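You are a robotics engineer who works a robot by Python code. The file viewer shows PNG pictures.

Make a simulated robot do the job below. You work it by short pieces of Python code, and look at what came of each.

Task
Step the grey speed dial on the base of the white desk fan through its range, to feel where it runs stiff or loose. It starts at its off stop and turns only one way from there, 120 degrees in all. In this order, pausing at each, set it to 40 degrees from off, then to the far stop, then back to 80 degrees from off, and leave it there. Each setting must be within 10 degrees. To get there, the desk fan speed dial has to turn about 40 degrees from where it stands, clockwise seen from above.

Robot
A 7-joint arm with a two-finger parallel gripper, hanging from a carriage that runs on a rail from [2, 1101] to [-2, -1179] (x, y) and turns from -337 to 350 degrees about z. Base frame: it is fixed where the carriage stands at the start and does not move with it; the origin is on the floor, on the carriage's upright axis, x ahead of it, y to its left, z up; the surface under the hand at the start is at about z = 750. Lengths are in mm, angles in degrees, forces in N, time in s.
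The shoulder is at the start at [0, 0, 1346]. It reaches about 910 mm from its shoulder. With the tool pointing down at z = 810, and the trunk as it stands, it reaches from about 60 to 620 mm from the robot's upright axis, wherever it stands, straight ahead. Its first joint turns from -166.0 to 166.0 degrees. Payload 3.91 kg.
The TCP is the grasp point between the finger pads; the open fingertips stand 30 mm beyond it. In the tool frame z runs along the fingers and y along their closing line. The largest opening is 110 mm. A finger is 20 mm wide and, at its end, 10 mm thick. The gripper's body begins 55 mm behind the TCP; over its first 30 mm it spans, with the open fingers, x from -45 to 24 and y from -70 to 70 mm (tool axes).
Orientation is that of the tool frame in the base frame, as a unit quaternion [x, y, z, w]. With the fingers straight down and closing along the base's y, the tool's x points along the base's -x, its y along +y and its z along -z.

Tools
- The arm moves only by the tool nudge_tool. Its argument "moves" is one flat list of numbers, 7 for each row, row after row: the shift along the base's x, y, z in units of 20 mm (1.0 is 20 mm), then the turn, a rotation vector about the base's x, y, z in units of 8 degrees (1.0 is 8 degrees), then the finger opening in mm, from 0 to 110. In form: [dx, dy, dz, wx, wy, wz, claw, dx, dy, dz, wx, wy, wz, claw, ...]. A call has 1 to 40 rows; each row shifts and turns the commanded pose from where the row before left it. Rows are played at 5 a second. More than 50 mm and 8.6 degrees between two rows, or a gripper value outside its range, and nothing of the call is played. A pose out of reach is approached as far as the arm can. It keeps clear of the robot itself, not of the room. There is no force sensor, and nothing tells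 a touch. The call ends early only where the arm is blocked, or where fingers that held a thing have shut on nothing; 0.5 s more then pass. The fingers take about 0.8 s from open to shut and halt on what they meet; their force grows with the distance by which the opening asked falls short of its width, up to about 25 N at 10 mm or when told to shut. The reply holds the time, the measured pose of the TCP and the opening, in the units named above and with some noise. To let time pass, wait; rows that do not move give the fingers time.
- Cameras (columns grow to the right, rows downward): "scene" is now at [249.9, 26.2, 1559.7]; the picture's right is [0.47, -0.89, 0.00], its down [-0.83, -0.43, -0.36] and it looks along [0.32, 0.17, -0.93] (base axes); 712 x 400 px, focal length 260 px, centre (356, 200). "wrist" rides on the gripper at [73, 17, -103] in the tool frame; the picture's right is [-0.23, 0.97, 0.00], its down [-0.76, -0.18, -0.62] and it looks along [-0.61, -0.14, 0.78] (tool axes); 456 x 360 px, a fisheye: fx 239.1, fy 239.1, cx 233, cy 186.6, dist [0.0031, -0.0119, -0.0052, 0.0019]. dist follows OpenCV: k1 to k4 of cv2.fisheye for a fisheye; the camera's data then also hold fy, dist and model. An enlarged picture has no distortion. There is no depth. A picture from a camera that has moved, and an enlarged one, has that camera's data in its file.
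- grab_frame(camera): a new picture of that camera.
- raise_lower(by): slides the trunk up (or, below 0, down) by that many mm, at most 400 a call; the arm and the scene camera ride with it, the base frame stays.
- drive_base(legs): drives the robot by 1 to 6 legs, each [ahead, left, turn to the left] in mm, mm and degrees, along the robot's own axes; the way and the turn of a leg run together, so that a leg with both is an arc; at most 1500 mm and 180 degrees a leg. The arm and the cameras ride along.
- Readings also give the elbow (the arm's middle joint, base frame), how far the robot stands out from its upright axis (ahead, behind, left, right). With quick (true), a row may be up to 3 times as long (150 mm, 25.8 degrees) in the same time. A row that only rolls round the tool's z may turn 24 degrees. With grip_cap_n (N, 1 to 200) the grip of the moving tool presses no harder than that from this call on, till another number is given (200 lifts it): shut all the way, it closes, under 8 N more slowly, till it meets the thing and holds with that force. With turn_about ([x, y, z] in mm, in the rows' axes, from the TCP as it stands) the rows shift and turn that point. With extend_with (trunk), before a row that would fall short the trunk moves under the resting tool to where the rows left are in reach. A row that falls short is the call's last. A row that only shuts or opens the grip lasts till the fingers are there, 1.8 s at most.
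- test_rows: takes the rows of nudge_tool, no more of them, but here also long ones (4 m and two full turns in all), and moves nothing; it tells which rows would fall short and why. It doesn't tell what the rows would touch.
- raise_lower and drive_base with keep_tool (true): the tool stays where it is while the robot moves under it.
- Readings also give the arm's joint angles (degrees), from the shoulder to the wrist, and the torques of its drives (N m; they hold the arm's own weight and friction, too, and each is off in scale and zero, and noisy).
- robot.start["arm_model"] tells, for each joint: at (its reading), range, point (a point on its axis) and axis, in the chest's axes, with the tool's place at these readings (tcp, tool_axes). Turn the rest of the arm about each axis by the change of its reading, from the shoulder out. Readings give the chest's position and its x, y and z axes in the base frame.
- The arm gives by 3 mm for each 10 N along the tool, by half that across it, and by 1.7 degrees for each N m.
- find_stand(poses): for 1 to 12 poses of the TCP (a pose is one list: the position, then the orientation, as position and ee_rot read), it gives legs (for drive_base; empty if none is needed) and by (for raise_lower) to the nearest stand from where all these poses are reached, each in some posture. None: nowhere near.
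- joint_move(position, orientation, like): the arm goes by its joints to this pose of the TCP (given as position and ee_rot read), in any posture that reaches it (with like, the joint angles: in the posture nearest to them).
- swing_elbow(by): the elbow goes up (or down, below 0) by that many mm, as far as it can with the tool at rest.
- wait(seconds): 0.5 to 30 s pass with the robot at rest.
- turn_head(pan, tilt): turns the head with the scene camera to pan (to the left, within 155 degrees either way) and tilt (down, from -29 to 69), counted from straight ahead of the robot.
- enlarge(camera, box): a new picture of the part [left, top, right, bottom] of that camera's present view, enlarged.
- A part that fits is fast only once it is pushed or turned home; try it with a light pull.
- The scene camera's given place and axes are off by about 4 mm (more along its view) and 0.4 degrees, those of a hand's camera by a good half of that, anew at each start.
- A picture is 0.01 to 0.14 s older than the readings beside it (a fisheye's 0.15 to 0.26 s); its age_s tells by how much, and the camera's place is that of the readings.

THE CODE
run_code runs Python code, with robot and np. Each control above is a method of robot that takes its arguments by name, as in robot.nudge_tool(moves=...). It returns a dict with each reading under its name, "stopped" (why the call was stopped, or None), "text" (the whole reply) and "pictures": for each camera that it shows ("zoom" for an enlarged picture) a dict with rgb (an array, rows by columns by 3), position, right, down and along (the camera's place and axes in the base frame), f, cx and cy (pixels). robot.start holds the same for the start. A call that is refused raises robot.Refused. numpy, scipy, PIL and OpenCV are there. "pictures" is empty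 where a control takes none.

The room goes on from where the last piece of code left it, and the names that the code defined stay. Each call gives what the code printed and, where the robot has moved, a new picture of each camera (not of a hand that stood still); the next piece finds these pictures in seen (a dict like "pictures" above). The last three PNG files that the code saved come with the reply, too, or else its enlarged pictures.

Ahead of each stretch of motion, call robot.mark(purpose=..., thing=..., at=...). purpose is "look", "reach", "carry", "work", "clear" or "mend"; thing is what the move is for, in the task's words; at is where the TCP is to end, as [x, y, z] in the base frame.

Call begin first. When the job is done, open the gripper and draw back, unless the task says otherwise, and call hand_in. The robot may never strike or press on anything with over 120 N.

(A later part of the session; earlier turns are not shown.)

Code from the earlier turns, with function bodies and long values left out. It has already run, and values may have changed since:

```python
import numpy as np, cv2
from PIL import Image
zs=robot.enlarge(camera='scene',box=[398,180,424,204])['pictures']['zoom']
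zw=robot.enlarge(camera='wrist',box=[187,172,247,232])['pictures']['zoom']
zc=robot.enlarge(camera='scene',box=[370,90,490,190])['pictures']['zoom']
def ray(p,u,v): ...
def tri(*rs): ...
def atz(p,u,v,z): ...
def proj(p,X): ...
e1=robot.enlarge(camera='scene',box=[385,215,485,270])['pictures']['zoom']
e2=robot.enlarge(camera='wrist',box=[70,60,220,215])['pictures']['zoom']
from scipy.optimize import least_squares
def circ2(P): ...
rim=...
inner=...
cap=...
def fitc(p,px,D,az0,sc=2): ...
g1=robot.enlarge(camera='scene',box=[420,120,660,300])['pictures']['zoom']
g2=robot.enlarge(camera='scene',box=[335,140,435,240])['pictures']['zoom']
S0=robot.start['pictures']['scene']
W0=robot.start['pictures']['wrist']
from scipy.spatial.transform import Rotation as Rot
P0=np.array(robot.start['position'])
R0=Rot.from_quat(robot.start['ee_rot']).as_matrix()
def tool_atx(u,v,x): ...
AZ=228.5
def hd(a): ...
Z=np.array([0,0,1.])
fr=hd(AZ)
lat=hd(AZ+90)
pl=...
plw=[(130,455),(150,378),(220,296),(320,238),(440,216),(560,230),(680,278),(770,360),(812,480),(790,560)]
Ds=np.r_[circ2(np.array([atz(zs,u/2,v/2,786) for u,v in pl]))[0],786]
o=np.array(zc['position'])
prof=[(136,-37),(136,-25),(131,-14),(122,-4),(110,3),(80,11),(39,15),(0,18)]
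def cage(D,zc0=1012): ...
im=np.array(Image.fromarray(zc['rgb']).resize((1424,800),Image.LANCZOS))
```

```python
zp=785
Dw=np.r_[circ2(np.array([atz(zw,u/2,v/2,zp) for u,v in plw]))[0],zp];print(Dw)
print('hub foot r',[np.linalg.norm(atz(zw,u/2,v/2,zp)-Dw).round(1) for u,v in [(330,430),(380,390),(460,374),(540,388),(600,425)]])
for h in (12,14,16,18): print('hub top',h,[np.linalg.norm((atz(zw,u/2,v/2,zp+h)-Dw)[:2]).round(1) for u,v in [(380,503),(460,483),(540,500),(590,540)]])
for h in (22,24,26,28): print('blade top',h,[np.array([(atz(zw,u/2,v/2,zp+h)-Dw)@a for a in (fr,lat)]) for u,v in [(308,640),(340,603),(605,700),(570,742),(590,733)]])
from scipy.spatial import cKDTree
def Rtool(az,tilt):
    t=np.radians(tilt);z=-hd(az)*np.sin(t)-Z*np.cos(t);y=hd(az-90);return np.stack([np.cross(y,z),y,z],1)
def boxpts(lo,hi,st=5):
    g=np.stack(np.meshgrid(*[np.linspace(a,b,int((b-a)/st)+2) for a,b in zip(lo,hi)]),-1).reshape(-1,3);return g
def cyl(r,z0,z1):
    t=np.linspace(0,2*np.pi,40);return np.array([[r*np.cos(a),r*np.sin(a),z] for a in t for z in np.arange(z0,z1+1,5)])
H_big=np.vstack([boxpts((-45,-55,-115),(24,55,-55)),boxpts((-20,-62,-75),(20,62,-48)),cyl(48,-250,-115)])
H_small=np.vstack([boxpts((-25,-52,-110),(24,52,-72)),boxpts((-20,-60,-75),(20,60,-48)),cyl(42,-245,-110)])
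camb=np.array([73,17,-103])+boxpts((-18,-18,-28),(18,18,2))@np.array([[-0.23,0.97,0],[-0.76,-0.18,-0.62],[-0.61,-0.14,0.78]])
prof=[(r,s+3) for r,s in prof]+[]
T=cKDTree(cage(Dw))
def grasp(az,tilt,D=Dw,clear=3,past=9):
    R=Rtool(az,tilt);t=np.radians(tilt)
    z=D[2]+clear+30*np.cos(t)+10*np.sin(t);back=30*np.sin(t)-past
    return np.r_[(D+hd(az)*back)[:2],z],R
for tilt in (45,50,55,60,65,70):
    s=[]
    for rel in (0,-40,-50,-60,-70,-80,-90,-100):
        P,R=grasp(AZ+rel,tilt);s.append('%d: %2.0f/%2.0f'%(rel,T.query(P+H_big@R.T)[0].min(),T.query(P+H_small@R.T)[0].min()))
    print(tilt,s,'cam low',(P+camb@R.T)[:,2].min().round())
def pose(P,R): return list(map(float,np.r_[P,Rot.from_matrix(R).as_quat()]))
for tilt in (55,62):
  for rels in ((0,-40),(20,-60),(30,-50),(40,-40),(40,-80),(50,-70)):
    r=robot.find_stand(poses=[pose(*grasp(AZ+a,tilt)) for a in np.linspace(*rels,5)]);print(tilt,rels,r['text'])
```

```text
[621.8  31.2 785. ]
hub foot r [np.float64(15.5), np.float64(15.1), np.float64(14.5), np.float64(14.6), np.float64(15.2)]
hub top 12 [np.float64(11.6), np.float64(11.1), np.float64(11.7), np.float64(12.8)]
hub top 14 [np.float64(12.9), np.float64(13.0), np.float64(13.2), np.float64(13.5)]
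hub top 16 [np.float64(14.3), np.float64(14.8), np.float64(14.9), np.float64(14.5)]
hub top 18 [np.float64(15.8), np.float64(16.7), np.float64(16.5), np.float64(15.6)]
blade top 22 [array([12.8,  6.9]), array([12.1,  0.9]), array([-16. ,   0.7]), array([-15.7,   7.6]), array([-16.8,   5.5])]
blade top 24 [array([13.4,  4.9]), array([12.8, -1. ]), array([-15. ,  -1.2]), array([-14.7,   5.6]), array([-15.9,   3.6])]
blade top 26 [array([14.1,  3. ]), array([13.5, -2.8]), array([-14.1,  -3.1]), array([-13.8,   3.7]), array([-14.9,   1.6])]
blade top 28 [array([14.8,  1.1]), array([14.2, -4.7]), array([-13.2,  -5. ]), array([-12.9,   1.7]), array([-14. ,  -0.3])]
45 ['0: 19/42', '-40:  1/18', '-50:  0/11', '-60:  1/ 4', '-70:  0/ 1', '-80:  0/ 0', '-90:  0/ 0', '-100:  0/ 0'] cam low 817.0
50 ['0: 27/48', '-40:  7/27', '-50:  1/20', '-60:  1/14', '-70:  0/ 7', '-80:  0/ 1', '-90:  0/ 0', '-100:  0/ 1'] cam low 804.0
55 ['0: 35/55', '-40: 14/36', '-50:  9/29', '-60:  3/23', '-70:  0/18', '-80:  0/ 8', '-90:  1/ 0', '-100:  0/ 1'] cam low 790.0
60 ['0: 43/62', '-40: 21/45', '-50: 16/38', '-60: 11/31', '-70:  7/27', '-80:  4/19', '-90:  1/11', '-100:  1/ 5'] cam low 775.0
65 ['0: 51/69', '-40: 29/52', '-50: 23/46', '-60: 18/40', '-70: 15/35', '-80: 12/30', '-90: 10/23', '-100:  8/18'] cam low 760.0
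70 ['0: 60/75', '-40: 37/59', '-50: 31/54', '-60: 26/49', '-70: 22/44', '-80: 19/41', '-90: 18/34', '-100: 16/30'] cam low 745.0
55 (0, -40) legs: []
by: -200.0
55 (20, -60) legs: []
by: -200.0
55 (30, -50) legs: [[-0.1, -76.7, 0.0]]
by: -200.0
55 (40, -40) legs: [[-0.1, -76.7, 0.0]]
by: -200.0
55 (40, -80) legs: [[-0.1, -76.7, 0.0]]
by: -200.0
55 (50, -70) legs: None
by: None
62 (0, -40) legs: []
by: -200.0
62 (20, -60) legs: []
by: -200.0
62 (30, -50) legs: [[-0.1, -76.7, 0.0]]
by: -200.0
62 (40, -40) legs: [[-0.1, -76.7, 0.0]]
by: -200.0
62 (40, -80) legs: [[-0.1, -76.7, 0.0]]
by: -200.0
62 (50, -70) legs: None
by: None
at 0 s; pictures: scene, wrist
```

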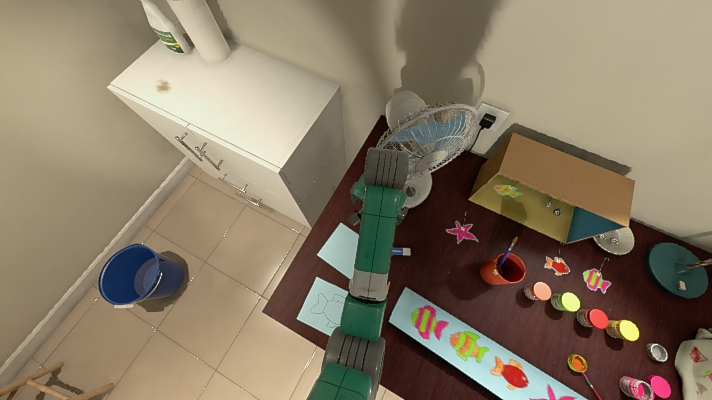

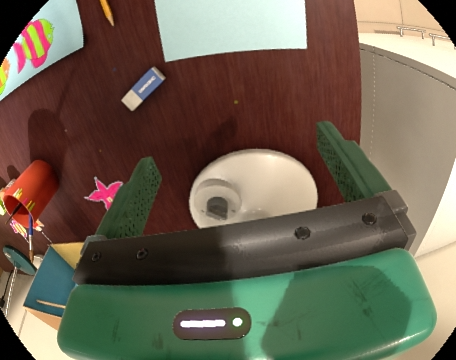

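```python
def rows_from(P,R,path):
    out=[]
    for Q,Rq,g in path:
        out+=list((Q-P)/20)+list(np.degrees(Rot.from_matrix(Rq@R.T).as_rotvec())/8)+[g];P,R=Q,Rq
    return [float(x) for x in out]
def fingers(g): return np.vstack([boxpts((-12,g/2,-55),(12,g/2+14,30)),boxpts((-12,-g/2-14,-55),(12,-g/2,30))])
TILT=60
Pg,Rg=grasp(AZ+8,TILT);Ppre=Pg-Rg[:,2]*60
N=16;path=[]
C1=np.array([480,-25,915.])
for i in range(1,N+1):
    u=i/N;u=0.5*u+0.5*(3*u*u-2*u**3)
    Q=(1-u)**2*P0+2*u*(1-u)*C1+u*u*Ppre
    path.append((Q,Rtool(180+(AZ+8-180)*u,TILT*u),max(54,110-56*i/6)))
br=np.array([[581,-265,915],[496,-238,915]])
print('start',T.query(P0+H_big@R0.T)[0].min())
for Q,R,g in path:
    Hh=Q+np.vstack([H_big,fingers(g),camb])@R.T
    print(Q,round(T.query(Hh)[0].min()),cKDTree(Hh).query(br)[0],Hh[:,2].min().round())
mv=rows_from(P0,R0,path)
print(np.abs(np.array(mv).reshape(-1,7)).max(0))
r=robot.test_rows(moves=mv);print(r['text'])
```

```text
start 12.142848115354688
[474.6  81.6 933. ] 16 [297.1 255.8] 903.0
[475.7  71.4 930.8] 20 [291.3 250.4] 900.0
[477.6  60.  928. ] 25 [284.4 242.6] 897.0
[480.5  47.9 924.4] 32 [272.8 227.6] 892.0
[484.5  35.8 919.9] 39 [259.8 211.9] 888.0
[489.8  24.  914.6] 47 [244.8 196.2] 882.0
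[496.5  13.1 908.4] 56 [228.4 181.3] 876.0
[504.4   3.4 901.5] 64 [212.2 166.4] 870.0
[513.6  -5.  894. ] 72 [196.8 151.8] 862.0
[523.7 -11.8 885.9] 73 [180.8 135.5] 855.0
[534.5 -17.2 877.6] 72 [167.1 119.4] 848.0
[545.6 -21.1 869.2] 70 [150.4 102.4] 840.0
[556.6 -23.7 861.1] 67 [136.7  78.9] 833.0
[567.  -25.3 853.6] 65 [120.   55.9] 827.0
[576.2 -26.  847. ] 64 [101.8  35.1] 816.0
[583.7 -26.3 841.7] 64 [86.6 18.2] 805.0
[  0.6   0.6   0.4   0.4   0.5   0.5 100.7]
every row is in reach
at 0 s; pictures: scene, wrist
```

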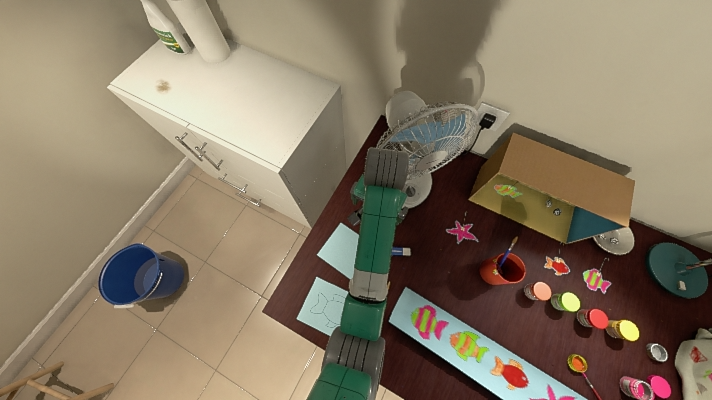

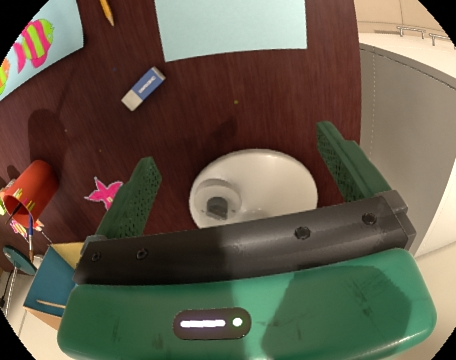

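```python
T1=53
Pg,Rg=grasp(AZ,T1);Ppre=Pg-Rg[:,2]*65
N=13;path=[]
C1=np.array([480,-20,920.])
for i in range(1,N+1):
    u=i/N;u=0.5*u+0.5*(3*u*u-2*u**3)
    Q=(1-u)**2*P0+2*u*(1-u)*C1+u*u*Ppre
    path.append((Q,Rtool(180+(AZ-180)*u,T1*u),max(54,110-56*i/6)))
cl=[]
for Q,R,g in path:
    Hh=Q+np.vstack([H_big,fingers(g),camb])@R.T
    cl.append((T.query(Hh)[0].min(),cKDTree(Hh).query(br)[0].min()))
print(np.array(cl).T)
mv=rows_from(P0,R0,path)
t=robot.test_rows(moves=mv)['text'];print(t)
assert 'every row' in t and np.min(cl)>14
robot.mark(purpose='reach',thing='grey speed dial of the desk fan',at=list(map(float,Ppre)))
r=robot.nudge_tool(moves=mv);print(r['text'])
```

```text
[[ 15.8  20.6  26.5  34.   42.3  50.5  58.8  65.3  67.4  64.5  62.1  60.6
   59.9]
 [254.1 246.2 235.3 217.5 199.5 182.6 167.1 152.2 136.5 122.3 105.7  85.8
   69.4]]
every row is in reach
time: 3.1
position: [577.3, -20.5, 853.5]
ee_rot: [-0.368, 0.816, 0.182, 0.408]
opening: 53.7
joint angles: [29.0, 18.5, -17.0, 71.2, 55.0, -66.7, -72.8]
joint torques: [-2.01, 12.22, 1.43, 8.24, 0.73, 0.35, 0.06]
elbow: [135.2, -61.2, 1019.6]
joints allow a turn about the tool's z of: [250.0, -100.0]
trunk travel left (down, up): [-268.0, 312.0]
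robot x, y, heading: [-3.5, 1.9, 0.1]
stands out: [624.0, 96.0, 117.0, 208.0]
chest position: [0.2, -0.0, 1346.2]
chest axes: [[1.0, 0.0, 0.0], [0.0, 1.0, 0.0001], [0.0, -0.0001, 1.0]]
head pan, tilt: [27.7, 68.8]
at 3 s; pictures: scene, wrist
```

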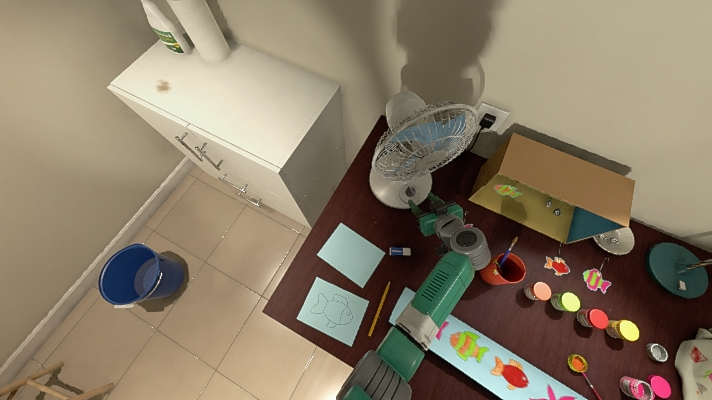

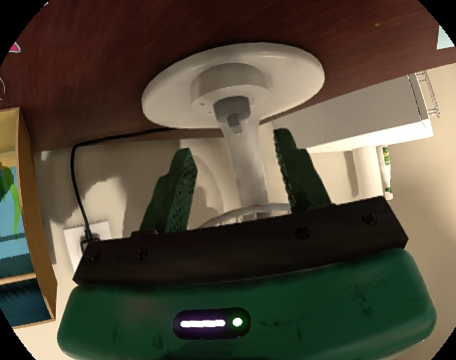

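```python
r1=r;W1=seen['wrist'];S1=seen['scene']
w1=robot.enlarge(camera='wrist',box=[187,58,273,144])['pictures']['zoom']
w1b=robot.enlarge(camera='wrist',box=[165,110,315,240])['pictures']['zoom']
s1=robot.enlarge(camera='scene',box=[365,165,525,275])['pictures']['zoom']
def sv(p,n,k=2): h,w=p['rgb'].shape[:2];Image.fromarray(p['rgb']).resize((w*k,h*k),Image.LANCZOS).save(n)
sv(w1,'a.png');sv(w1b,'b.png');sv(s1,'c.png')
```

```text
at 3 s; pictures: a.png, b.png, c.png
```

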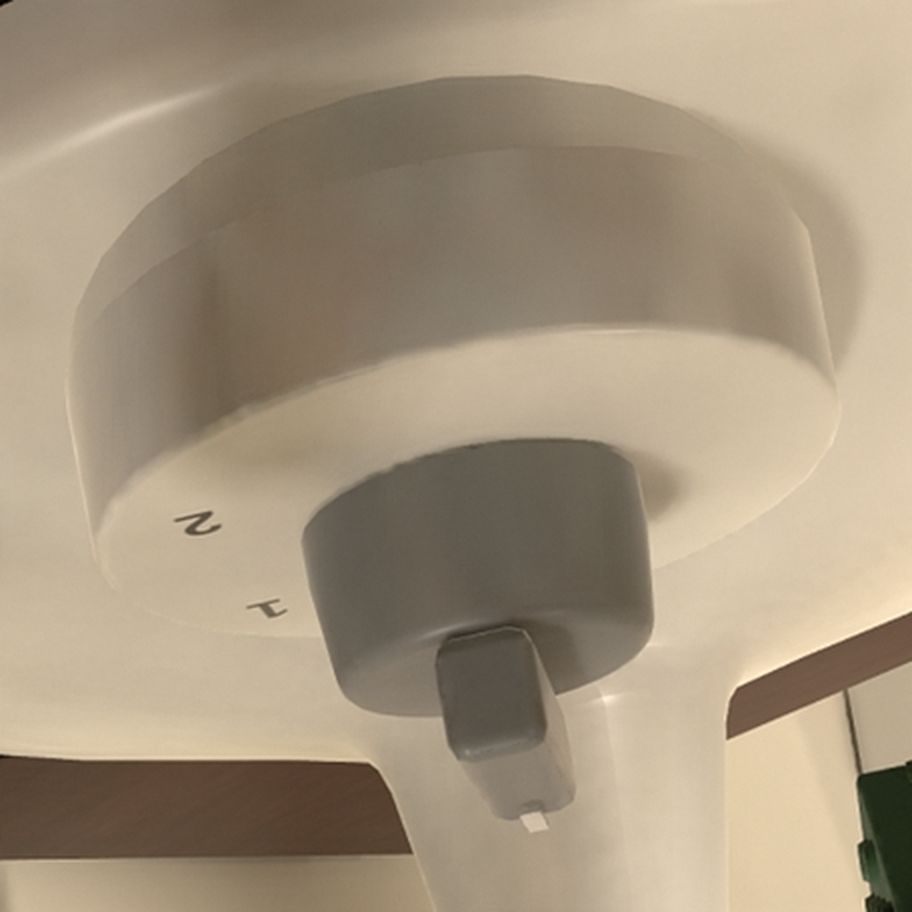

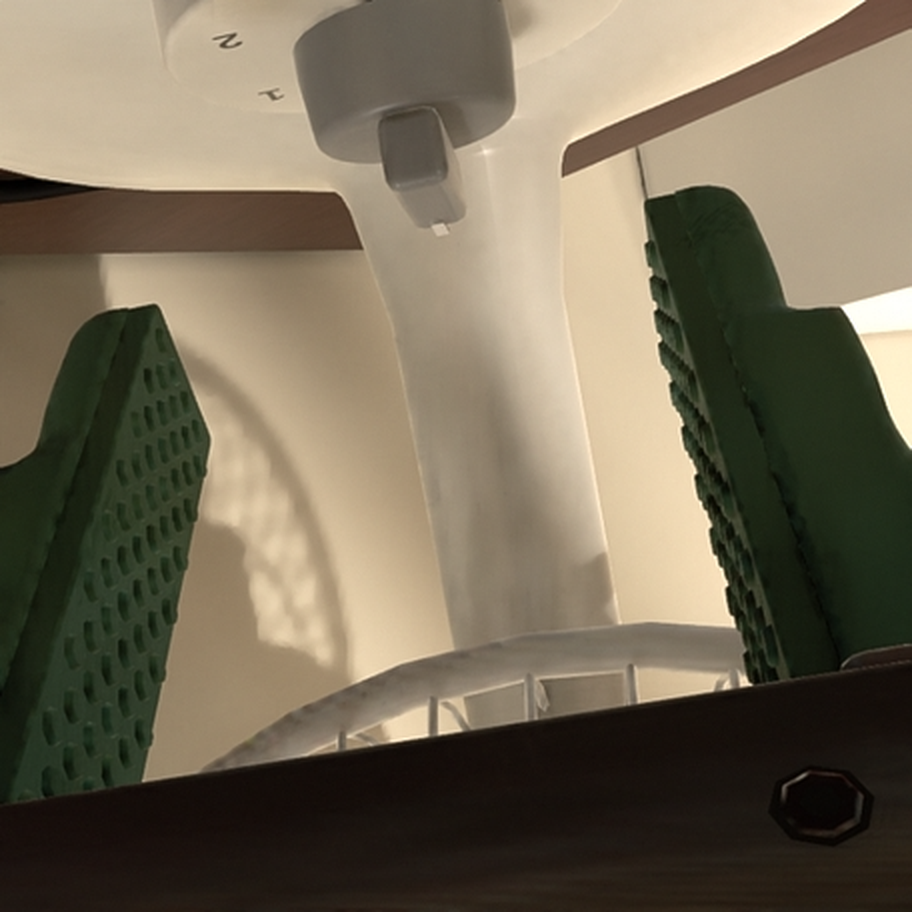

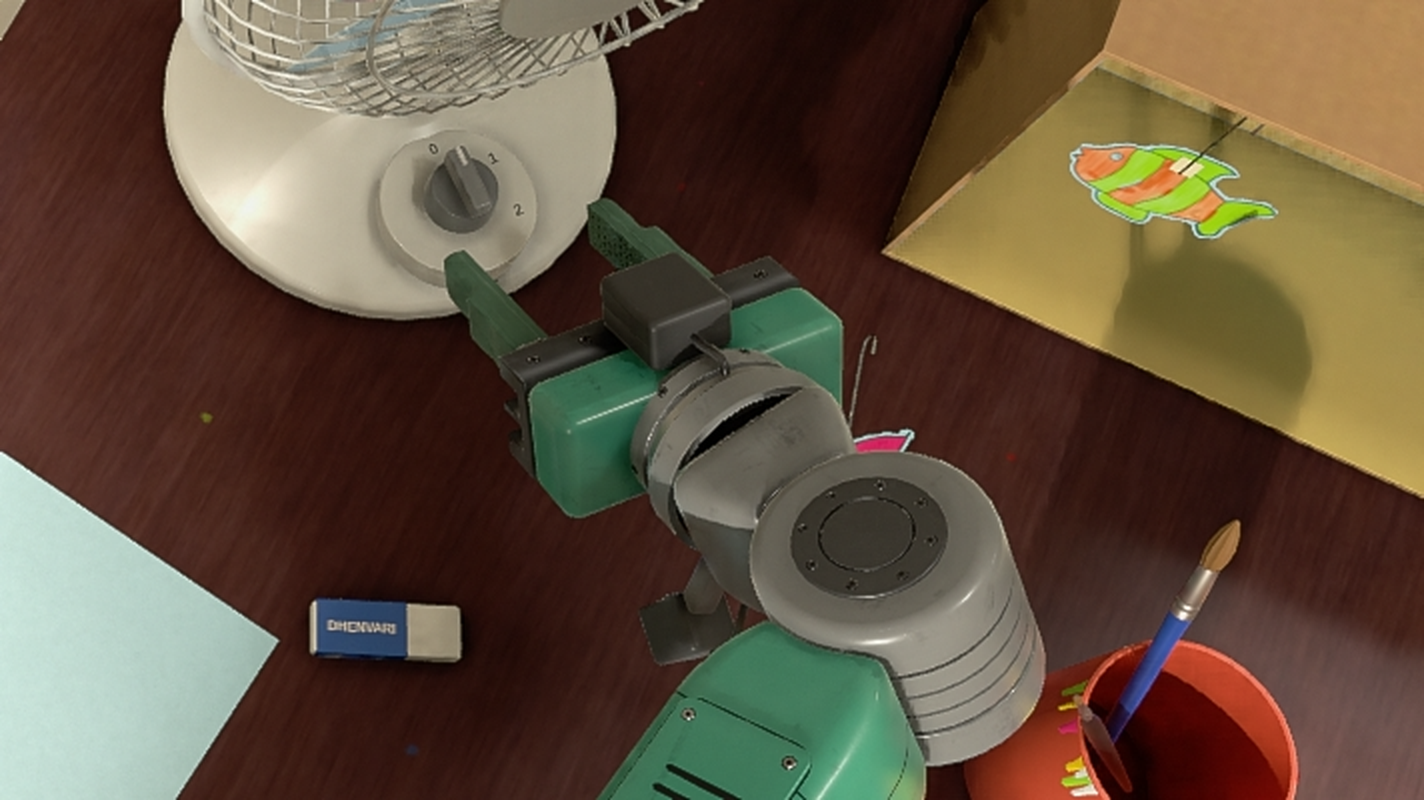

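```python
P1=np.array(r1['position']);R1=Rot.from_quat(r1['ee_rot']).as_matrix()
print(tri(ray(zw,257/2,585/2),ray(w1,198/2,523/2)),tri(ray(zw,583/2,737/2),ray(w1,539/2,831/2)))
def adj(p,e):
    A=np.stack([p['right'],p['down'],p['along']],1);B=A@Rot.from_rotvec(np.radians(e[3:])).as_matrix()
    q=dict(p);q.update(position=np.array(p['position'])+A@e[:3],right=B[:,0],down=B[:,1],along=B[:,2]);return q
# observations: name -> [(pic,kind,u,v)]
obs={'0':[(zs,'s',573,191),(zw,'w',701,583)],
'1':[(zs,'s',836,233),(w1,'w',268,608)],
'2':[(zs,'s',946,460),(zw,'w',257,585),(w1,'w',198,523)],
'po':[(zs,'s',680,183),(zw,'w',583,737),(w1,'w',539,831)],
'pi':[(zs,'s',713,260),(zw,'w',508,709),(w1,'w',531,813)],
'blue':[(e1,'s',265,765),(e2,'w',347,145)],'yel':[(e1,'s',798,501),(e2,'w',318,583)],'st':[(e1,'s',1040,412),(e2,'w',295,714)],'tape':[(e1,'s',1110,206),(e2,'w',378,821)],
'gr':[(s1,'s',206,417),(W0,'w',708*2/3,306*2/3),(W1,'w',377*2,24.5*2)]}
names=list(obs);X0=np.array([tri(*[ray(p,u/2,v/2) for p,_,u,v in obs[n]])[0] for n in names])
pl1=[(98,545),(130,485),(200,435),(300,388),(420,350),(540,330),(660,327),(760,343),(820,375),(838,415),(815,470)]
def res(x):
    es,ew=x[:6],x[6:12];D=x[12:15];rp,zt,ft,fw=x[15:19];X=x[19:].reshape(-1,3);out=[es/[4,4,6,.4,.4,.4],ew/[2.2,2.2,3.3,.22,.22,.22],[(ft-30)/1.,(fw-9)/1.5]]
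    def rr(p,k,u,v,Y,s):
        o,d=ray(adj(p,es if k=='s' else ew),u/2,v/2);return np.cross(Y-o,d)/s
    for n,Y in zip(names,X):
        for p,k,u,v in obs[n]: out.append(rr(p,k,u,v,Y,.5 if len(n)<3 and n not in('gr','st') else 1))
    out.append((X[:3,2]-D[2])/.3);out.append((X[5:,2]-zt)/.7)
    for p,e,px in ((zs,es,pl),(zw,ew,plw),(w1,ew,pl1)):
        q=adj(p,e);out.append([(np.linalg.norm(atz(q,u/2,v/2,D[2])-D)-rp)/1. for u,v in px])
    g=53.7/2
    for u,v,Y in [(158,305,(fw,-g,ft)),(211,440,(-fw,-g,ft)),(644,200,(fw,g,ft))]: out.append(rr(w1b,'w',u,v,P1+R1@Y,.6))
    for u,v,Y in [(454,472,(fw,-55,ft)),(486,530,(-fw,-55,ft)),(949,369,(fw,55,ft))]: out.append(rr(W0,'w',u*2/3,v*2/3,P0+R0@Y,.8))
    for u,v,Y in [(587,206,(-fw,-g,ft)),(589,243,(fw,-g,ft)),(464,250,(-fw,g,ft))]: out.append(rr(s1,'s',u,v,P1+R1@Y,.8))
    return np.concatenate(out)
s=least_squares(res,np.r_[np.zeros(12),Dw,34,750,30,9,X0.ravel()]);x=s.x
np.set_printoptions(precision=2,suppress=True)
print(s.cost,len(s.fun),x[:6],x[6:12],x[12:19],np.sqrt(np.diag(np.linalg.inv(s.jac.T@s.jac)))[12:19]);print(dict(zip(names,x[19:].reshape(-1,3))))
es,ew,D=x[:6],x[6:12],x[12:15]
sc=robot.enlarge(camera='scene',box=[365,95,485,212])['pictures']['zoom'];sv(sc,'a.png')
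```

```text
(array([627.4,   7.1, 788.9]), [0.4, 0.4]) (array([628.8,  41.7, 815.6]), [0.2, 0.2])
23.914454690097553 155 [ 0.97 -2.45  8.59  0.1  -0.31 -0.16] [-1.2   0.64 -2.22  0.01  0.04 -0.02] [620.26  30.41 788.15  34.29 750.47  29.19   9.07] [0.47 0.57 0.57 0.23 1.36 0.69 0.29]
{'0': array([638.25,  50.14, 788.17]), '1': array([646.13,  25.3 , 788.32]), '2': array([628.44,   5.72, 788.31]), 'po': array([629.65,  40.63, 815.7 ]), 'pi': array([624.  ,  34.6 , 815.59]), 'blue': array([403.84, -51.09, 750.4 ]), 'yel': array([ 508.19, -130.02,  750.46]), 'st': array([ 551.28, -169.13,  750.35]), 'tape': array([ 601.82, -167.86,  750.61]), 'gr': array([492.22,  86.91, 750.52])}
at 3 s; pictures: a.png
```

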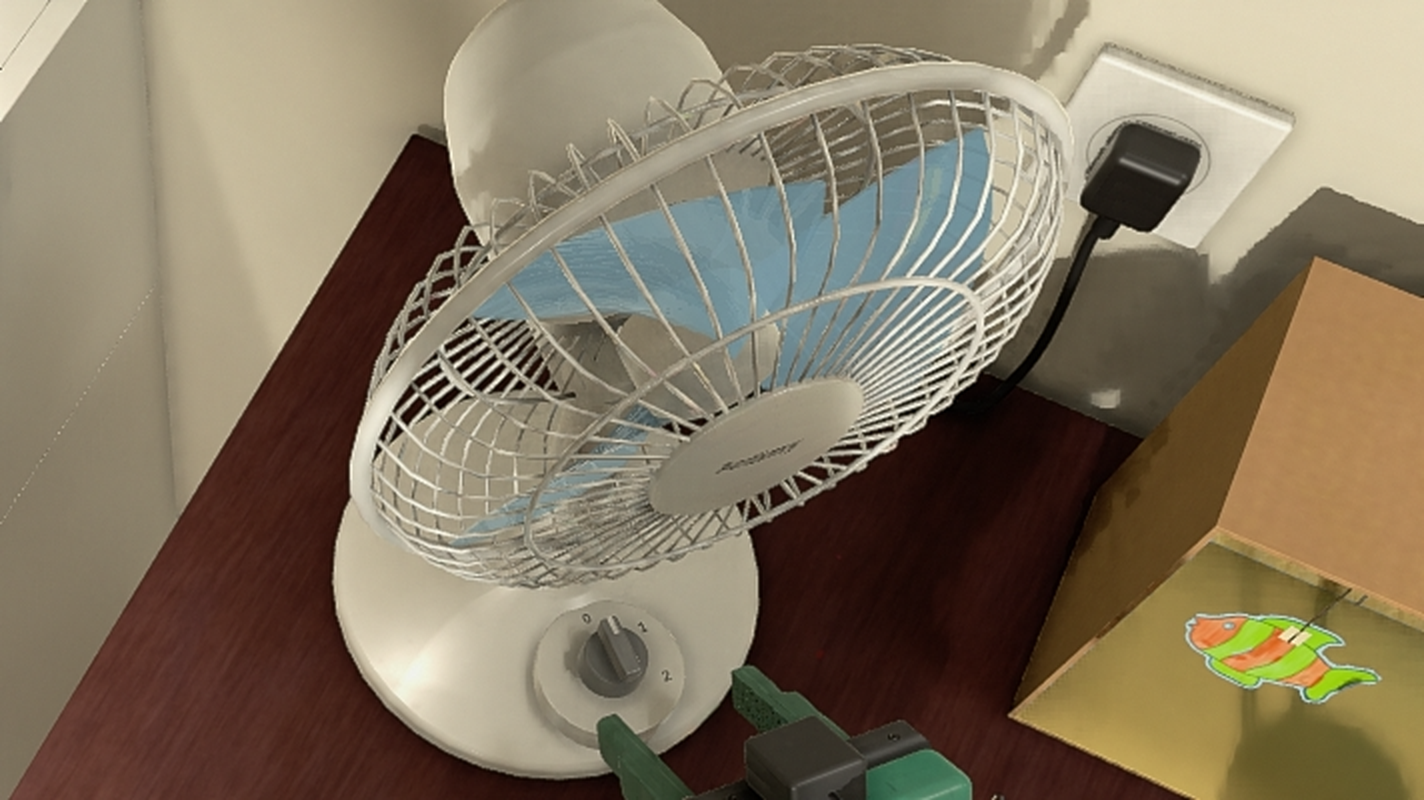

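```python
AZ=228.3;fr=hd(AZ);lat=hd(AZ+90)
scA=adj(sc,es);w1A=adj(w1,ew);w1bA=adj(w1b,ew);s1A=adj(s1,es)
rimS=[(360,490),(362,440),(385,385),(440,318),(520,245),(620,178),(720,130),(820,95),(920,75),(990,78),(1040,100),(1063,135)]
rimW=[(240,762),(300,722),(400,678),(500,650),(600,638),(700,640)]
innS=[(528,530),(540,485),(580,435),(650,385),(740,333),(830,298),(910,281),(960,287),(980,320),(970,360),(930,405),(860,458),(780,505),(680,545),(590,568),(545,560)]
def fitc2(sets,x0,fixC=None):
    def g(x):
        C=x[:3];n=np.array([np.cos(x[3])*np.cos(x[4]),np.sin(x[3])*np.cos(x[4]),np.sin(x[4])]);out=[]
        for p,px in sets:
            for u,v in px:
                o,d=ray(p,u/2,v/2);out.append(np.linalg.norm(o+d*((C-o)@n)/(d@n)-C)-x[5])
        if fixC is not None: out+=list(np.cross(C-fixC,fr)*.5)
        return out
    s=least_squares(g,x0);return s.x,s.fun
xr,f=fitc2([(scA,rimS),(w1bA,rimW)],[640,50,1012,np.radians(228),0,135]);print(xr[:3],np.degrees(xr[3:5]),xr[5],(xr[:3]-D)@fr,(xr[:3]-D)@lat,f)
xi,f=fitc2([(scA,innS)],[610,20,1012,np.radians(228),0,80],xr[:3]);print(xi[:3],np.degrees(xi[3:5]),xi[5],(xi[:3]-D)@fr,(xi[:3]-D)@lat,f)
# hub radii from silhouette
for u,v in [(304,540),(320,610),(340,685),(637,480),(646,545),(653,615)]:
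    o,d=ray(w1A,u/2,v/2);t=((D-o)[:2]@d[:2])/(d[:2]@d[:2]);Y=o+t*d;print('hub',np.linalg.norm((Y-D)[:2]).round(1),(Y-D)[2].round(1))
def tx(p,P,R,u,v,x):
    o,d=ray(p,u/2,v/2);o=R.T@(o-P);d=R.T@d;return o+d*(x-o[0])/d[0]
for u,v,xx in [(602,278,-45),(676,252,-45),(729,298,-45),(653,328,-45),(532,392,-23),(570,432,-23),(800,288,-23),(841,320,-23),(502,357,-19),(772,256,-19),(638,607,68),(660,663,95),(735,640,95),(722,590,68)]: print(tx(s1A,P1,R1,u,v,xx))
print('brush',tri(ray(adj(g1,es),610/2,520/2),ray(adj(W0,ew),95/3,785/3)),tri(ray(adj(g1,es),517/2,632/2),ray(adj(W0,ew),18/3,670/3)),tri(ray(adj(s1,es),1130/2,790/2),ray(adj(W0,ew),18/3,670/3)))
```

```text
[ 640.04   50.09 1012.8 ] [227.21   0.04] 130.08949707269673 -27.851627789742647 1.676973754747237 [-0.12 -0.51  0.25 -0.54  0.36  0.7  -0.33 -0.57  0.16  0.22  0.1   0.13
 -1.25 -0.32  0.16  0.59  0.61  0.37]
[ 614.94   22.38 1012.81] [227.95  -1.13] 83.87071361700772 9.537995450022333 1.3726342493153023 [-2.05 -0.59  1.72 -0.47  0.26 -0.18  0.16 -0.22 -1.28  1.17  1.01 -0.61
 -0.35 -1.73  2.64  0.51  0.01 -0.    0.15]
hub 15.4 0.5
hub 15.1 7.0
hub 14.5 14.0
hub 15.3 1.1
hub 15.1 7.0
hub 14.6 13.2
[-45.    15.47 -61.6 ]
[-45.   -13.28 -62.14]
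[-45.   -13.43 -95.  ]
[-45.    15.83 -95.89]
[-23.    54.55 -80.15]
[ -23.     53.9  -105.58]
[-23.   -51.86 -77.96]
[ -23.    -52.44 -100.8 ]
[-19.    52.18 -52.39]
[-19.   -57.96 -51.57]
[  68.     34.55 -106.93]
[  95.     29.92 -111.74]
[  95.      0.69 -114.53]
[  68.      4.69 -113.72]
brush (array([ 576.68, -256.62,  907.1 ]), [1.3, 1.3]) (array([ 494.14, -229.17,  905.19]), [0.7, 0.7]) (array([ 490.47, -254.92,  892.99]), [11.7, 11.7])
at 3 s; pictures: none, as the robot has not moved
```

```python
prof=[(110,-62),(126,-46),(134,-33),(134,-23),(127,-12),(119,-3),(107,4),(84,11),(39,15),(0,18)]
T=cKDTree(cage(D,1012.8))
prof_keep=prof;prof=[(134,-70),(134,-40),(134,-10),(134,15),(110,15),(80,15),(40,15),(0,15)];Tc=cKDTree(cage(D,1012.8));prof=prof_keep
sph=np.random.default_rng(0).normal(size=(1500,3));sph/=np.linalg.norm(sph,axis=1)[:,None]
parts={'box':boxpts((-45,-16,-96),(-20,16,-60),3),'body':np.vstack([boxpts((-24,-54,-106),(24,54,-74)),boxpts((-19,-58,-75),(19,58,-50))]),'cyl':cyl(38,-170,-105),'wrist':sph*54+[0,0,-205]}
camb=np.array([73,17,-103])+boxpts((-16,-16,-22),(16,16,2))@np.array([[-0.23,0.97,0],[-0.76,-0.18,-0.62],[-0.61,-0.14,0.78]])
for tilt in (56,60,63,65):
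    for rel in (-50,-60,-70,-75,-80,-85,-90):
        P,R=grasp(AZ+rel,tilt,D);print(tilt,rel,{k:(round(T.query(P+v@R.T)[0].min()),round(Tc.query(P+v@R.T)[0].min())) for k,v in parts.items()})
    print('  cam low',(P+camb@R.T)[:,2].min().round())
am=robot.start['arm_model'];AT=np.array(am['at']);AX=np.array(am['axis']);PT=np.array(am['point']);RG=np.array(am['range'])
def fk(q,ch):
    R=np.eye(3);t=np.zeros(3);ps=[]
    for i in range(7):
        ps.append(R@PT[i]+t);Ri=Rot.from_rotvec(AX[i]/np.linalg.norm(AX[i])*np.radians(q[i]-AT[i])).as_matrix()
        t=t+R@(PT[i]-Ri@PT[i]);R=R@Ri
    return R@np.array(am['tcp'])+t+ch,R@np.array(am['tool_axes']).T,np.array(ps)+ch
q1=np.array(r1['joint angles']);print(fk(q1,np.array(r1['chest position'])))
def ik(P,R,q,ch):
    q=q.copy()
    for it in range(60):
        p,Rr,_=fk(q,ch);e=np.r_[P-p,200*Rot.from_matrix(R@Rr.T).as_rotvec()]
        if np.linalg.norm(e)<.05:break
        J=np.zeros((6,7))
        for i in range(7):
            dq=q.copy();dq[i]+=.01;p2,R2,_=fk(dq,ch);J[:,i]=np.r_[p2-p,200*Rot.from_matrix(R2@Rr.T).as_rotvec()]/.01
        st=J.T@np.linalg.solve(J@J.T+.01*np.eye(6),e);q=np.clip(q+st*min(1,3/np.abs(st).max()),RG[:,0],RG[:,1])
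    return q,np.linalg.norm(e)
np.set_printoptions(precision=0,suppress=True,linewidth=160)
for ch in ([0,0,1146.],[0,-100,1186.],[0,-160,1166.]):
    ch=np.array(ch);q=q1.copy();print(ch)
    for u in np.linspace(0,1,6): q,e=ik(P1,R1,q,np.array([0,0,1346.])*(1-u)+ch*u)
    print('pre',q,fk(q,ch)[2][3])
    for rel in (20,35,40,45,50,20,0,-20,-40,-60,-80):
        q,e=ik(*grasp(AZ+rel,62,D),q,ch);ps=fk(q,ch)[2];print(rel,round(e),q,ps[3],ps[5])
```

```text
56 -50 {'box': (21, 1), 'body': (33, 17), 'cyl': (45, 23), 'wrist': (75, 55)}
56 -60 {'box': (17, 1), 'body': (26, 15), 'cyl': (34, 11), 'wrist': (60, 37)}
56 -70 {'box': (12, 1), 'body': (21, 14), 'cyl': (25, 4), 'wrist': (45, 23)}
56 -75 {'box': (9, 1), 'body': (19, 13), 'cyl': (20, 2), 'wrist': (39, 17)}
56 -80 {'box': (5, 1), 'body': (17, 13), 'cyl': (16, 2), 'wrist': (32, 15)}
56 -85 {'box': (2, 0), 'body': (15, 14), 'cyl': (12, 2), 'wrist': (25, 15)}
56 -90 {'box': (1, 1), 'body': (14, 14), 'cyl': (7, 2), 'wrist': (19, 16)}
  cam low 793.0
60 -50 {'box': (27, 5), 'body': (40, 25), 'cyl': (53, 30), 'wrist': (86, 64)}
60 -60 {'box': (22, 2), 'body': (33, 23), 'cyl': (43, 19), 'wrist': (71, 48)}
60 -70 {'box': (17, 1), 'body': (28, 21), 'cyl': (33, 12), 'wrist': (57, 35)}
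60 -75 {'box': (14, 1), 'body': (26, 21), 'cyl': (29, 10), 'wrist': (50, 31)}
60 -80 {'box': (11, 1), 'body': (25, 21), 'cyl': (24, 9), 'wrist': (44, 29)}
60 -85 {'box': (8, 1), 'body': (23, 21), 'cyl': (19, 10), 'wrist': (37, 28)}
60 -90 {'box': (5, 1), 'body': (22, 22), 'cyl': (15, 10), 'wrist': (32, 29)}
  cam low 781.0
63 -50 {'box': (32, 9), 'body': (46, 30), 'cyl': (59, 36), 'wrist': (94, 71)}
63 -60 {'box': (27, 7), 'body': (38, 28), 'cyl': (49, 26), 'wrist': (79, 56)}
63 -70 {'box': (21, 6), 'body': (33, 27), 'cyl': (40, 18), 'wrist': (66, 44)}
63 -75 {'box': (18, 6), 'body': (31, 27), 'cyl': (35, 17), 'wrist': (59, 40)}
63 -80 {'box': (15, 6), 'body': (30, 27), 'cyl': (30, 16), 'wrist': (53, 39)}
63 -85 {'box': (13, 6), 'body': (29, 27), 'cyl': (26, 16), 'wrist': (47, 38)}
63 -90 {'box': (9, 6), 'body': (27, 27), 'cyl': (21, 17), 'wrist': (42, 39)}
  cam low 773.0
65 -50 {'box': (35, 12), 'body': (48, 33), 'cyl': (63, 40), 'wrist': (99, 76)}
65 -60 {'box': (30, 10), 'body': (42, 31), 'cyl': (53, 30), 'wrist': (85, 62)}
65 -70 {'box': (24, 9), 'body': (37, 30), 'cyl': (44, 23), 'wrist': (72, 50)}
65 -75 {'box': (21, 9), 'body': (35, 30), 'cyl': (39, 21), 'wrist': (65, 47)}
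65 -80 {'box': (18, 9), 'body': (33, 30), 'cyl': (35, 21), 'wrist': (59, 45)}
65 -85 {'box': (15, 9), 'body': (32, 30), 'cyl': (30, 21), 'wrist': (53, 45)}
65 -90 {'box': (12, 10), 'body': (31, 31), 'cyl': (26, 21), 'wrist': (48, 46)}
  cam low 767.0
(array([577.02, -19.59, 853.32]), array([[-0.4 , -0.75,  0.53],
       [-0.45,  0.66,  0.6 ],
       [-0.8 , -0.  , -0.6 ]]), array([[   0.2 ,    0.  , 1449.  ],
       [   0.2 ,    0.  , 1346.2 ],
       [  29.86,  -16.4 , 1245.02],
       [ 133.99,  -61.66, 1020.35],
       [ 239.95,  -89.46,  981.02],
       [ 468.13, -141.87,  976.67],
       [ 505.35, -100.14,  934.56]]))
[   0.    0. 1146.]
pre [ 30.  24. -17.  97.  51. -87. -48.] [159. -79. 835.]
20 0 [ 26.  34. -17.  70.  69. -86. -73.] [209. -89. 870.] [ 547. -154.  910.]
35 0 [ 24.  45. -18.  51.  75. -95. -87.] [ 257. -100.  919.] [ 597. -167.  910.]
40 0 [ 22.  50. -19.  43.  76. -97. -93.] [ 276. -100.  942.] [ 614. -168.  910.]
45 0 [  20.   56.  -19.   31.   77. -100. -101.] [299. -97. 975.] [ 632. -168.  910.]
50 4 [  17.   65.  -20.   13.   76. -100. -112.] [ 326.  -84. 1026.] [ 643. -165.  913.]
20 0 [ 26.  34. -17.  70.  69. -86. -73.] [209. -90. 870.] [ 547. -154.  910.]
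0 0 [ 26.  22. -16.  88.  57. -73. -56.] [156. -63. 830.] [ 488. -118.  910.]
-20 0 [ 22.  14. -16. 100.  38. -60. -35.] [115. -35. 809.] [446. -64. 910.]
-40 0 [ 15.  10. -17. 105.   9. -53.  -6.] [ 95. -14. 802.] [424.   2. 910.]
-60 0 [  6.  11. -18. 104. -22. -57.  27.] [104.   0. 804.] [426.  71. 910.]
-80 0 [ -1.  17. -19.  95. -42. -72.  52.] [140.  16. 817.] [451. 135. 910.]
[   0. -100. 1186.]
pre [ 22.  19. -21.  98.  45. -77. -43.] [ 142. -144.  861.]
20 0 [ 19.  30. -21.  71.  68. -75. -71.] [ 201. -154.  895.] [ 547. -154.  910.]
35 0 [ 16.  41. -21.  52.  76. -84. -86.] [ 252. -160.  940.] [ 597. -167.  910.]
40 0 [ 15.  45. -22.  44.  77. -87. -91.] [ 272. -158.  961.] [ 614. -168.  910.]
45 0 [ 13.  51. -22.  33.  79. -90. -99.] [ 295. -152.  991.] [ 632. -168.  910.]
50 3 [   9.   61.  -22.   14.   80.  -92. -110.] [ 325. -135. 1041.] [ 645. -166.  912.]
20 0 [ 19.  30. -21.  71.  68. -74. -71.] [ 201. -154.  895.] [ 547. -154.  910.]
0 0 [ 18.  19. -21.  87.  52. -61. -52.] [ 146. -134.  861.] [ 488. -118.  910.]
-20 0 [ 13.  12. -21.  96.  28. -49. -25.] [ 109. -111.  845.] [446. -64. 910.]
-40 0 [  4.  10. -20.  98.  -7. -46.  11.] [ 98. -94. 842.] [424.   2. 910.]
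-60 0 [ -6.  14. -19.  93. -35. -57.  44.] [118. -76. 849.] [426.  71. 910.]
-80 0 [-13.  22. -19.  82. -48. -75.  66.] [160. -49. 870.] [451. 135. 910.]
[   0. -160. 1166.]
pre [ 17.  20. -24. 100.  40. -75. -35.] [ 152. -191.  844.]
20 0 [ 14.  30. -23.  74.  66. -70. -64.] [ 205. -197.  875.] [ 547. -154.  910.]
35 0 [ 12.  40. -23.  58.  75. -80. -79.] [ 252. -200.  916.] [ 597. -167.  910.]
40 0 [ 11.  44. -23.  50.  78. -84. -84.] [ 270. -198.  935.] [ 614. -168.  910.]
45 0 [  9.  49. -23.  41.  80. -87. -91.] [ 290. -192.  959.] [ 632. -168.  910.]
50 0 [  6.  56. -23.  28.  81. -89. -99.] [ 313. -180.  995.] [ 649. -166.  910.]
20 0 [ 15.  30. -23.  74.  66. -70. -64.] [ 205. -198.  875.] [ 547. -154.  910.]
0 0 [ 13.  20. -24.  89.  47. -58. -43.] [ 154. -181.  844.] [ 488. -118.  910.]
-20 0 [  7.  14. -22.  96.  19. -49. -14.] [ 123. -160.  830.] [446. -64. 910.]
-40 0 [ -4.  14. -21.  97. -14. -51.  21.] [ 118. -140.  829.] [424.   2. 910.]
-60 0 [-13.  19. -20.  90. -38. -64.  49.] [ 142. -115.  841.] [426.  71. 910.]
-80 0 [-20.  28. -19.  76. -49. -80.  69.] [182. -79. 869.] [451. 135. 910.]
at 3 s; pictures: none, as the robot has not moved
```

```python
np.set_printoptions(precision=1,suppress=True,linewidth=160)
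def cur(r): return np.array(r['position']),Rot.from_quat(r['ee_rot']).as_matrix()
TILT=60
Pb=np.r_[(D+fr*14)[:2],830.]
robot.mark(purpose='reach',thing='grey speed dial of the desk fan',at=list(map(float,Pb)))
r=robot.raise_lower(by=-100,keep_tool=True);print(r['text'])
P,R=cur(r);print(P-Ppre,np.degrees(Rot.from_matrix(R@Rtool(AZ,53).T).as_rotvec()))
assert r['stopped'] is None and np.linalg.norm(P-Ppre)<6
N=6;path=[]
for i in range(1,N+1):
    u=i/N;u=0.4*u+0.6*(3*u*u-2*u**3)
    path.append((P+(Pb-P)*u,Rtool(AZ,53+(TILT-53)*u),max(26,54-28*i/4)))
r=robot.nudge_tool(moves=rows_from(P,R,path));print(r['text'])
P,R=cur(r);print(P-Pb,np.degrees(Rot.from_matrix(R@Rtool(AZ,TILT).T).as_rotvec()))
w2=robot.enlarge(camera='wrist',box=[170,85,300,215])['pictures']['zoom'];sv(w2,'a.png')
def szoom(h=22):
    S=robot.grab_frame(camera='scene')['pictures']['scene'];c=proj(adj(S,es),D+[0,0,15])[0]
    return robot.enlarge(camera='scene',box=[int(c[0]-h),int(c[1]-h),int(c[0]+h),int(c[1]+h)])['pictures']['zoom']
s2=szoom();sv(s2,'b.png')
```

```text
time: 5.2
position: [576.9, -20.1, 853.8]
ee_rot: [-0.368, 0.816, 0.182, 0.406]
opening: 53.7
joint angles: [31.1, 18.9, -18.7, 87.3, 51.4, -76.9, -59.4]
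joint torques: [-2.14, 12.71, 1.37, 7.55, 0.84, 0.63, 0.04]
elbow: [132.7, -67.3, 922.9]
trunk travel left (down, up): [-168.0, 412.0]
robot x, y, heading: [-3.5, 1.9, 0.1]
stands out: [624.0, 97.0, 117.0, 205.0]
chest position: [0.0, 0.4, 1248.1]
chest axes: [[1.0, 0.0, 0.0], [0.0, 1.0, 0.0], [0.0, 0.0, 1.0]]
head pan, tilt: [27.7, 68.8]
[-0.5 -1.2  0.6] [-0.2  0.   0.2]
time: 6.8
position: [611.3, 19.7, 829.9]
ee_rot: [-0.354, 0.79, 0.205, 0.457]
opening: 25.6
joint angles: [25.9, 21.2, -18.4, 76.5, 59.1, -65.1, -65.5]
joint torques: [-1.44, 12.31, 1.27, 8.47, 0.75, 0.36, 0.05]
elbow: [150.7, -57.9, 929.3]
joints allow a turn about the tool's z of: [240.0, -110.0]
trunk travel left (down, up): [-168.0, 412.0]
robot x, y, heading: [-3.5, 1.9, 0.1]
stands out: [649.0, 95.0, 117.0, 178.0]
chest position: [0.1, 0.3, 1248.1]
chest axes: [[1.0, 0.0, 0.0001], [0.0, 1.0, -0.0001], [-0.0001, 0.0001, 1.0]]
head pan, tilt: [27.7, 68.8]
[ 0.4 -0.3 -0.1] [ 0.1 -0.1 -0. ]
at 7 s; pictures: scene, wrist, a.png, b.png
```

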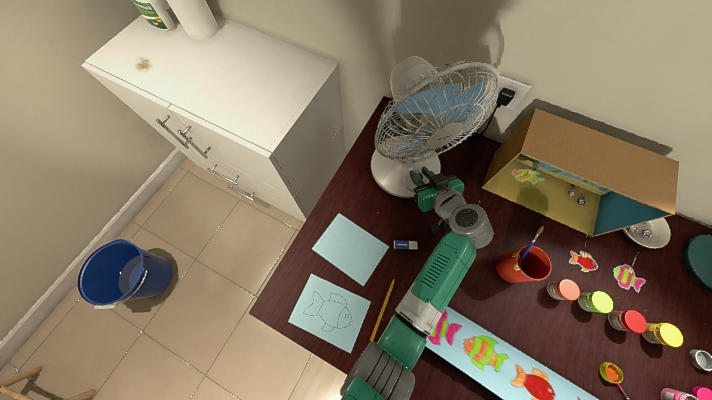

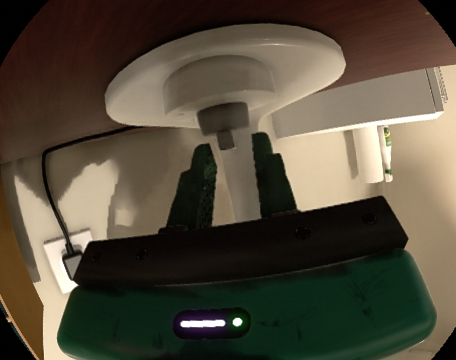

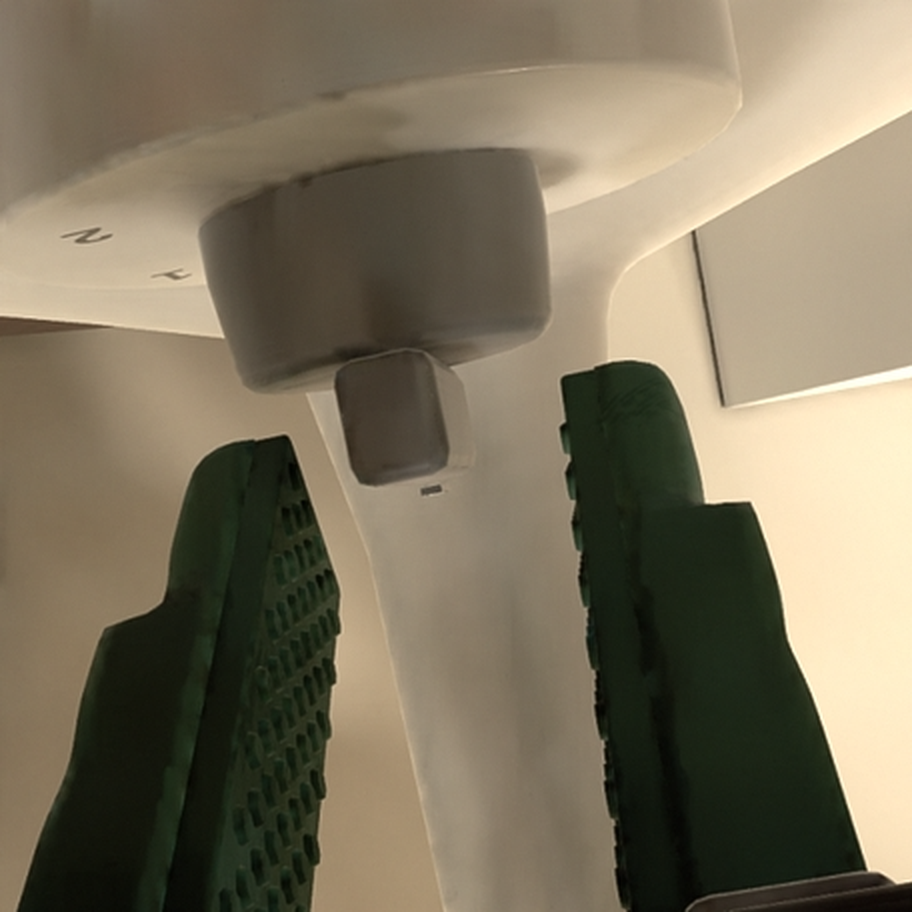

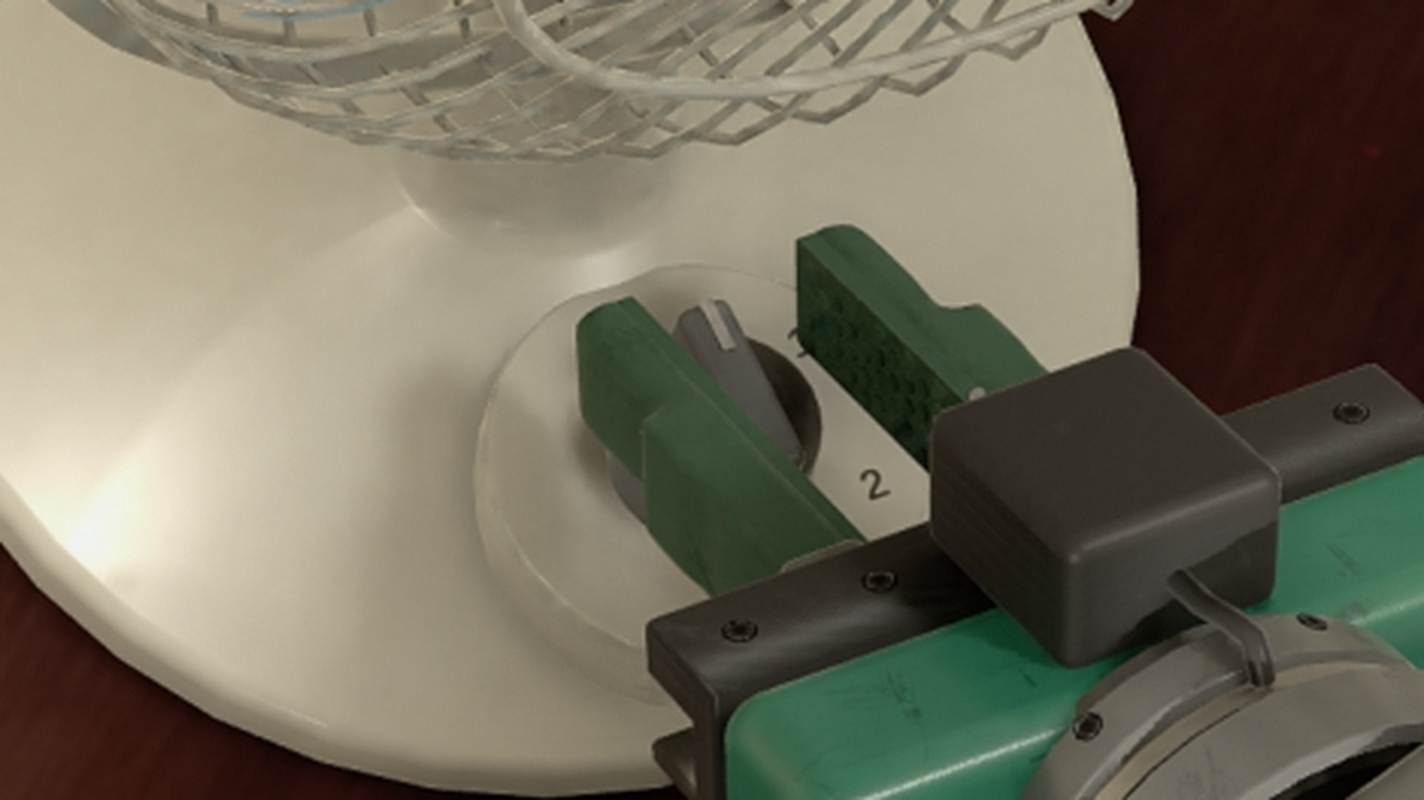

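```python
def Rz(a): return Rot.from_rotvec([0,0,np.radians(a)]).as_matrix()
def azof(R): return (np.degrees(np.arctan2(R[1,1],R[0,1]))+90)%360
def turn(r,deg,n,g=0,**kw):
    P,R=cur(r);u=np.linspace(0,1,n+1);u=0.5*u+0.5*(3*u*u-2*u**3)
    mv=[]
    for d in np.diff(u)*deg: mv+=[0,0,0,0,0,float(d/8),g]
    ab=[float(D[0]-P[0]),float(D[1]-P[1]),0.]
    robot.mark(purpose='work',thing='grey speed dial of the desk fan',at=list(map(float,D+Rz(deg)@(P-D))))
    return robot.nudge_tool(moves=mv,turn_about=ab,**kw)
robot.mark(purpose='reach',thing='grey speed dial of the desk fan',at=list(map(float,Pb-[0,0,2])))
r=robot.nudge_tool(moves=[0,0,-0.1,0,0,0,20, 0,0,0,0,0,0,0],grip_cap_n=22);print(r['text'])
assert 4<r['opening']<11
r=turn(r,-40,10);print(r['text'])
r=robot.wait(seconds=2)
P,R=cur(r);print(azof(R)-AZ,R.T@(D+[0,0,20]-P))
w3=robot.enlarge(camera='wrist',box=[170,85,300,215])['pictures']['zoom'];sv(w3,'a.png')
s3=szoom();sv(s3,'b.png')
```

```text
time: 7.8
position: [612.1, 20.6, 827.9]
ee_rot: [-0.352, 0.791, 0.203, 0.458]
opening: 8.9
joint angles: [25.8, 20.9, -18.3, 76.7, 58.9, -64.6, -65.4]
joint torques: [-3.78, 12.14, 0.64, 8.36, 0.95, 0.0, 0.12]
elbow: [151.8, -58.8, 927.1]
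joints allow a turn about the tool's z of: [240.0, -110.0]
trunk travel left (down, up): [-168.0, 412.0]
robot x, y, heading: [-3.5, 1.9, 0.1]
stands out: [643.0, 94.0, 117.0, 177.0]
chest position: [0.2, 0.1, 1248.1]
chest axes: [[1.0, -0.0001, 0.0002], [0.0001, 1.0, -0.0003], [-0.0002, 0.0003, 1.0]]
head pan, tilt: [27.7, 68.8]
time: 10.2
position: [606.8, 30.6, 827.0]
ee_rot: [-0.062, 0.863, 0.037, 0.5]
opening: 8.9
joint angles: [14.6, 8.1, -17.0, 93.3, 9.7, -41.3, -8.1]
joint torques: [-1.52, 9.54, 0.87, 8.3, 0.22, 1.14, 0.06]
elbow: [88.1, -12.0, 900.3]
joints allow a turn about the tool's z of: [180.0, -170.0]
trunk travel left (down, up): [-168.0, 412.0]
robot x, y, heading: [-3.5, 1.9, 0.1]
stands out: [639.0, 94.0, 117.0, 94.0]
chest position: [-0.1, 0.6, 1248.1]
chest axes: [[1.0, 0.0001, -0.0001], [-0.0001, 1.0, 0.0002], [0.0001, -0.0002, 1.0]]
head pan, tilt: [27.7, 68.8]
-39.863582270949166 [ 9.7 -2.2 20.9]
at 12 s; pictures: scene, wrist, a.png, b.png
```

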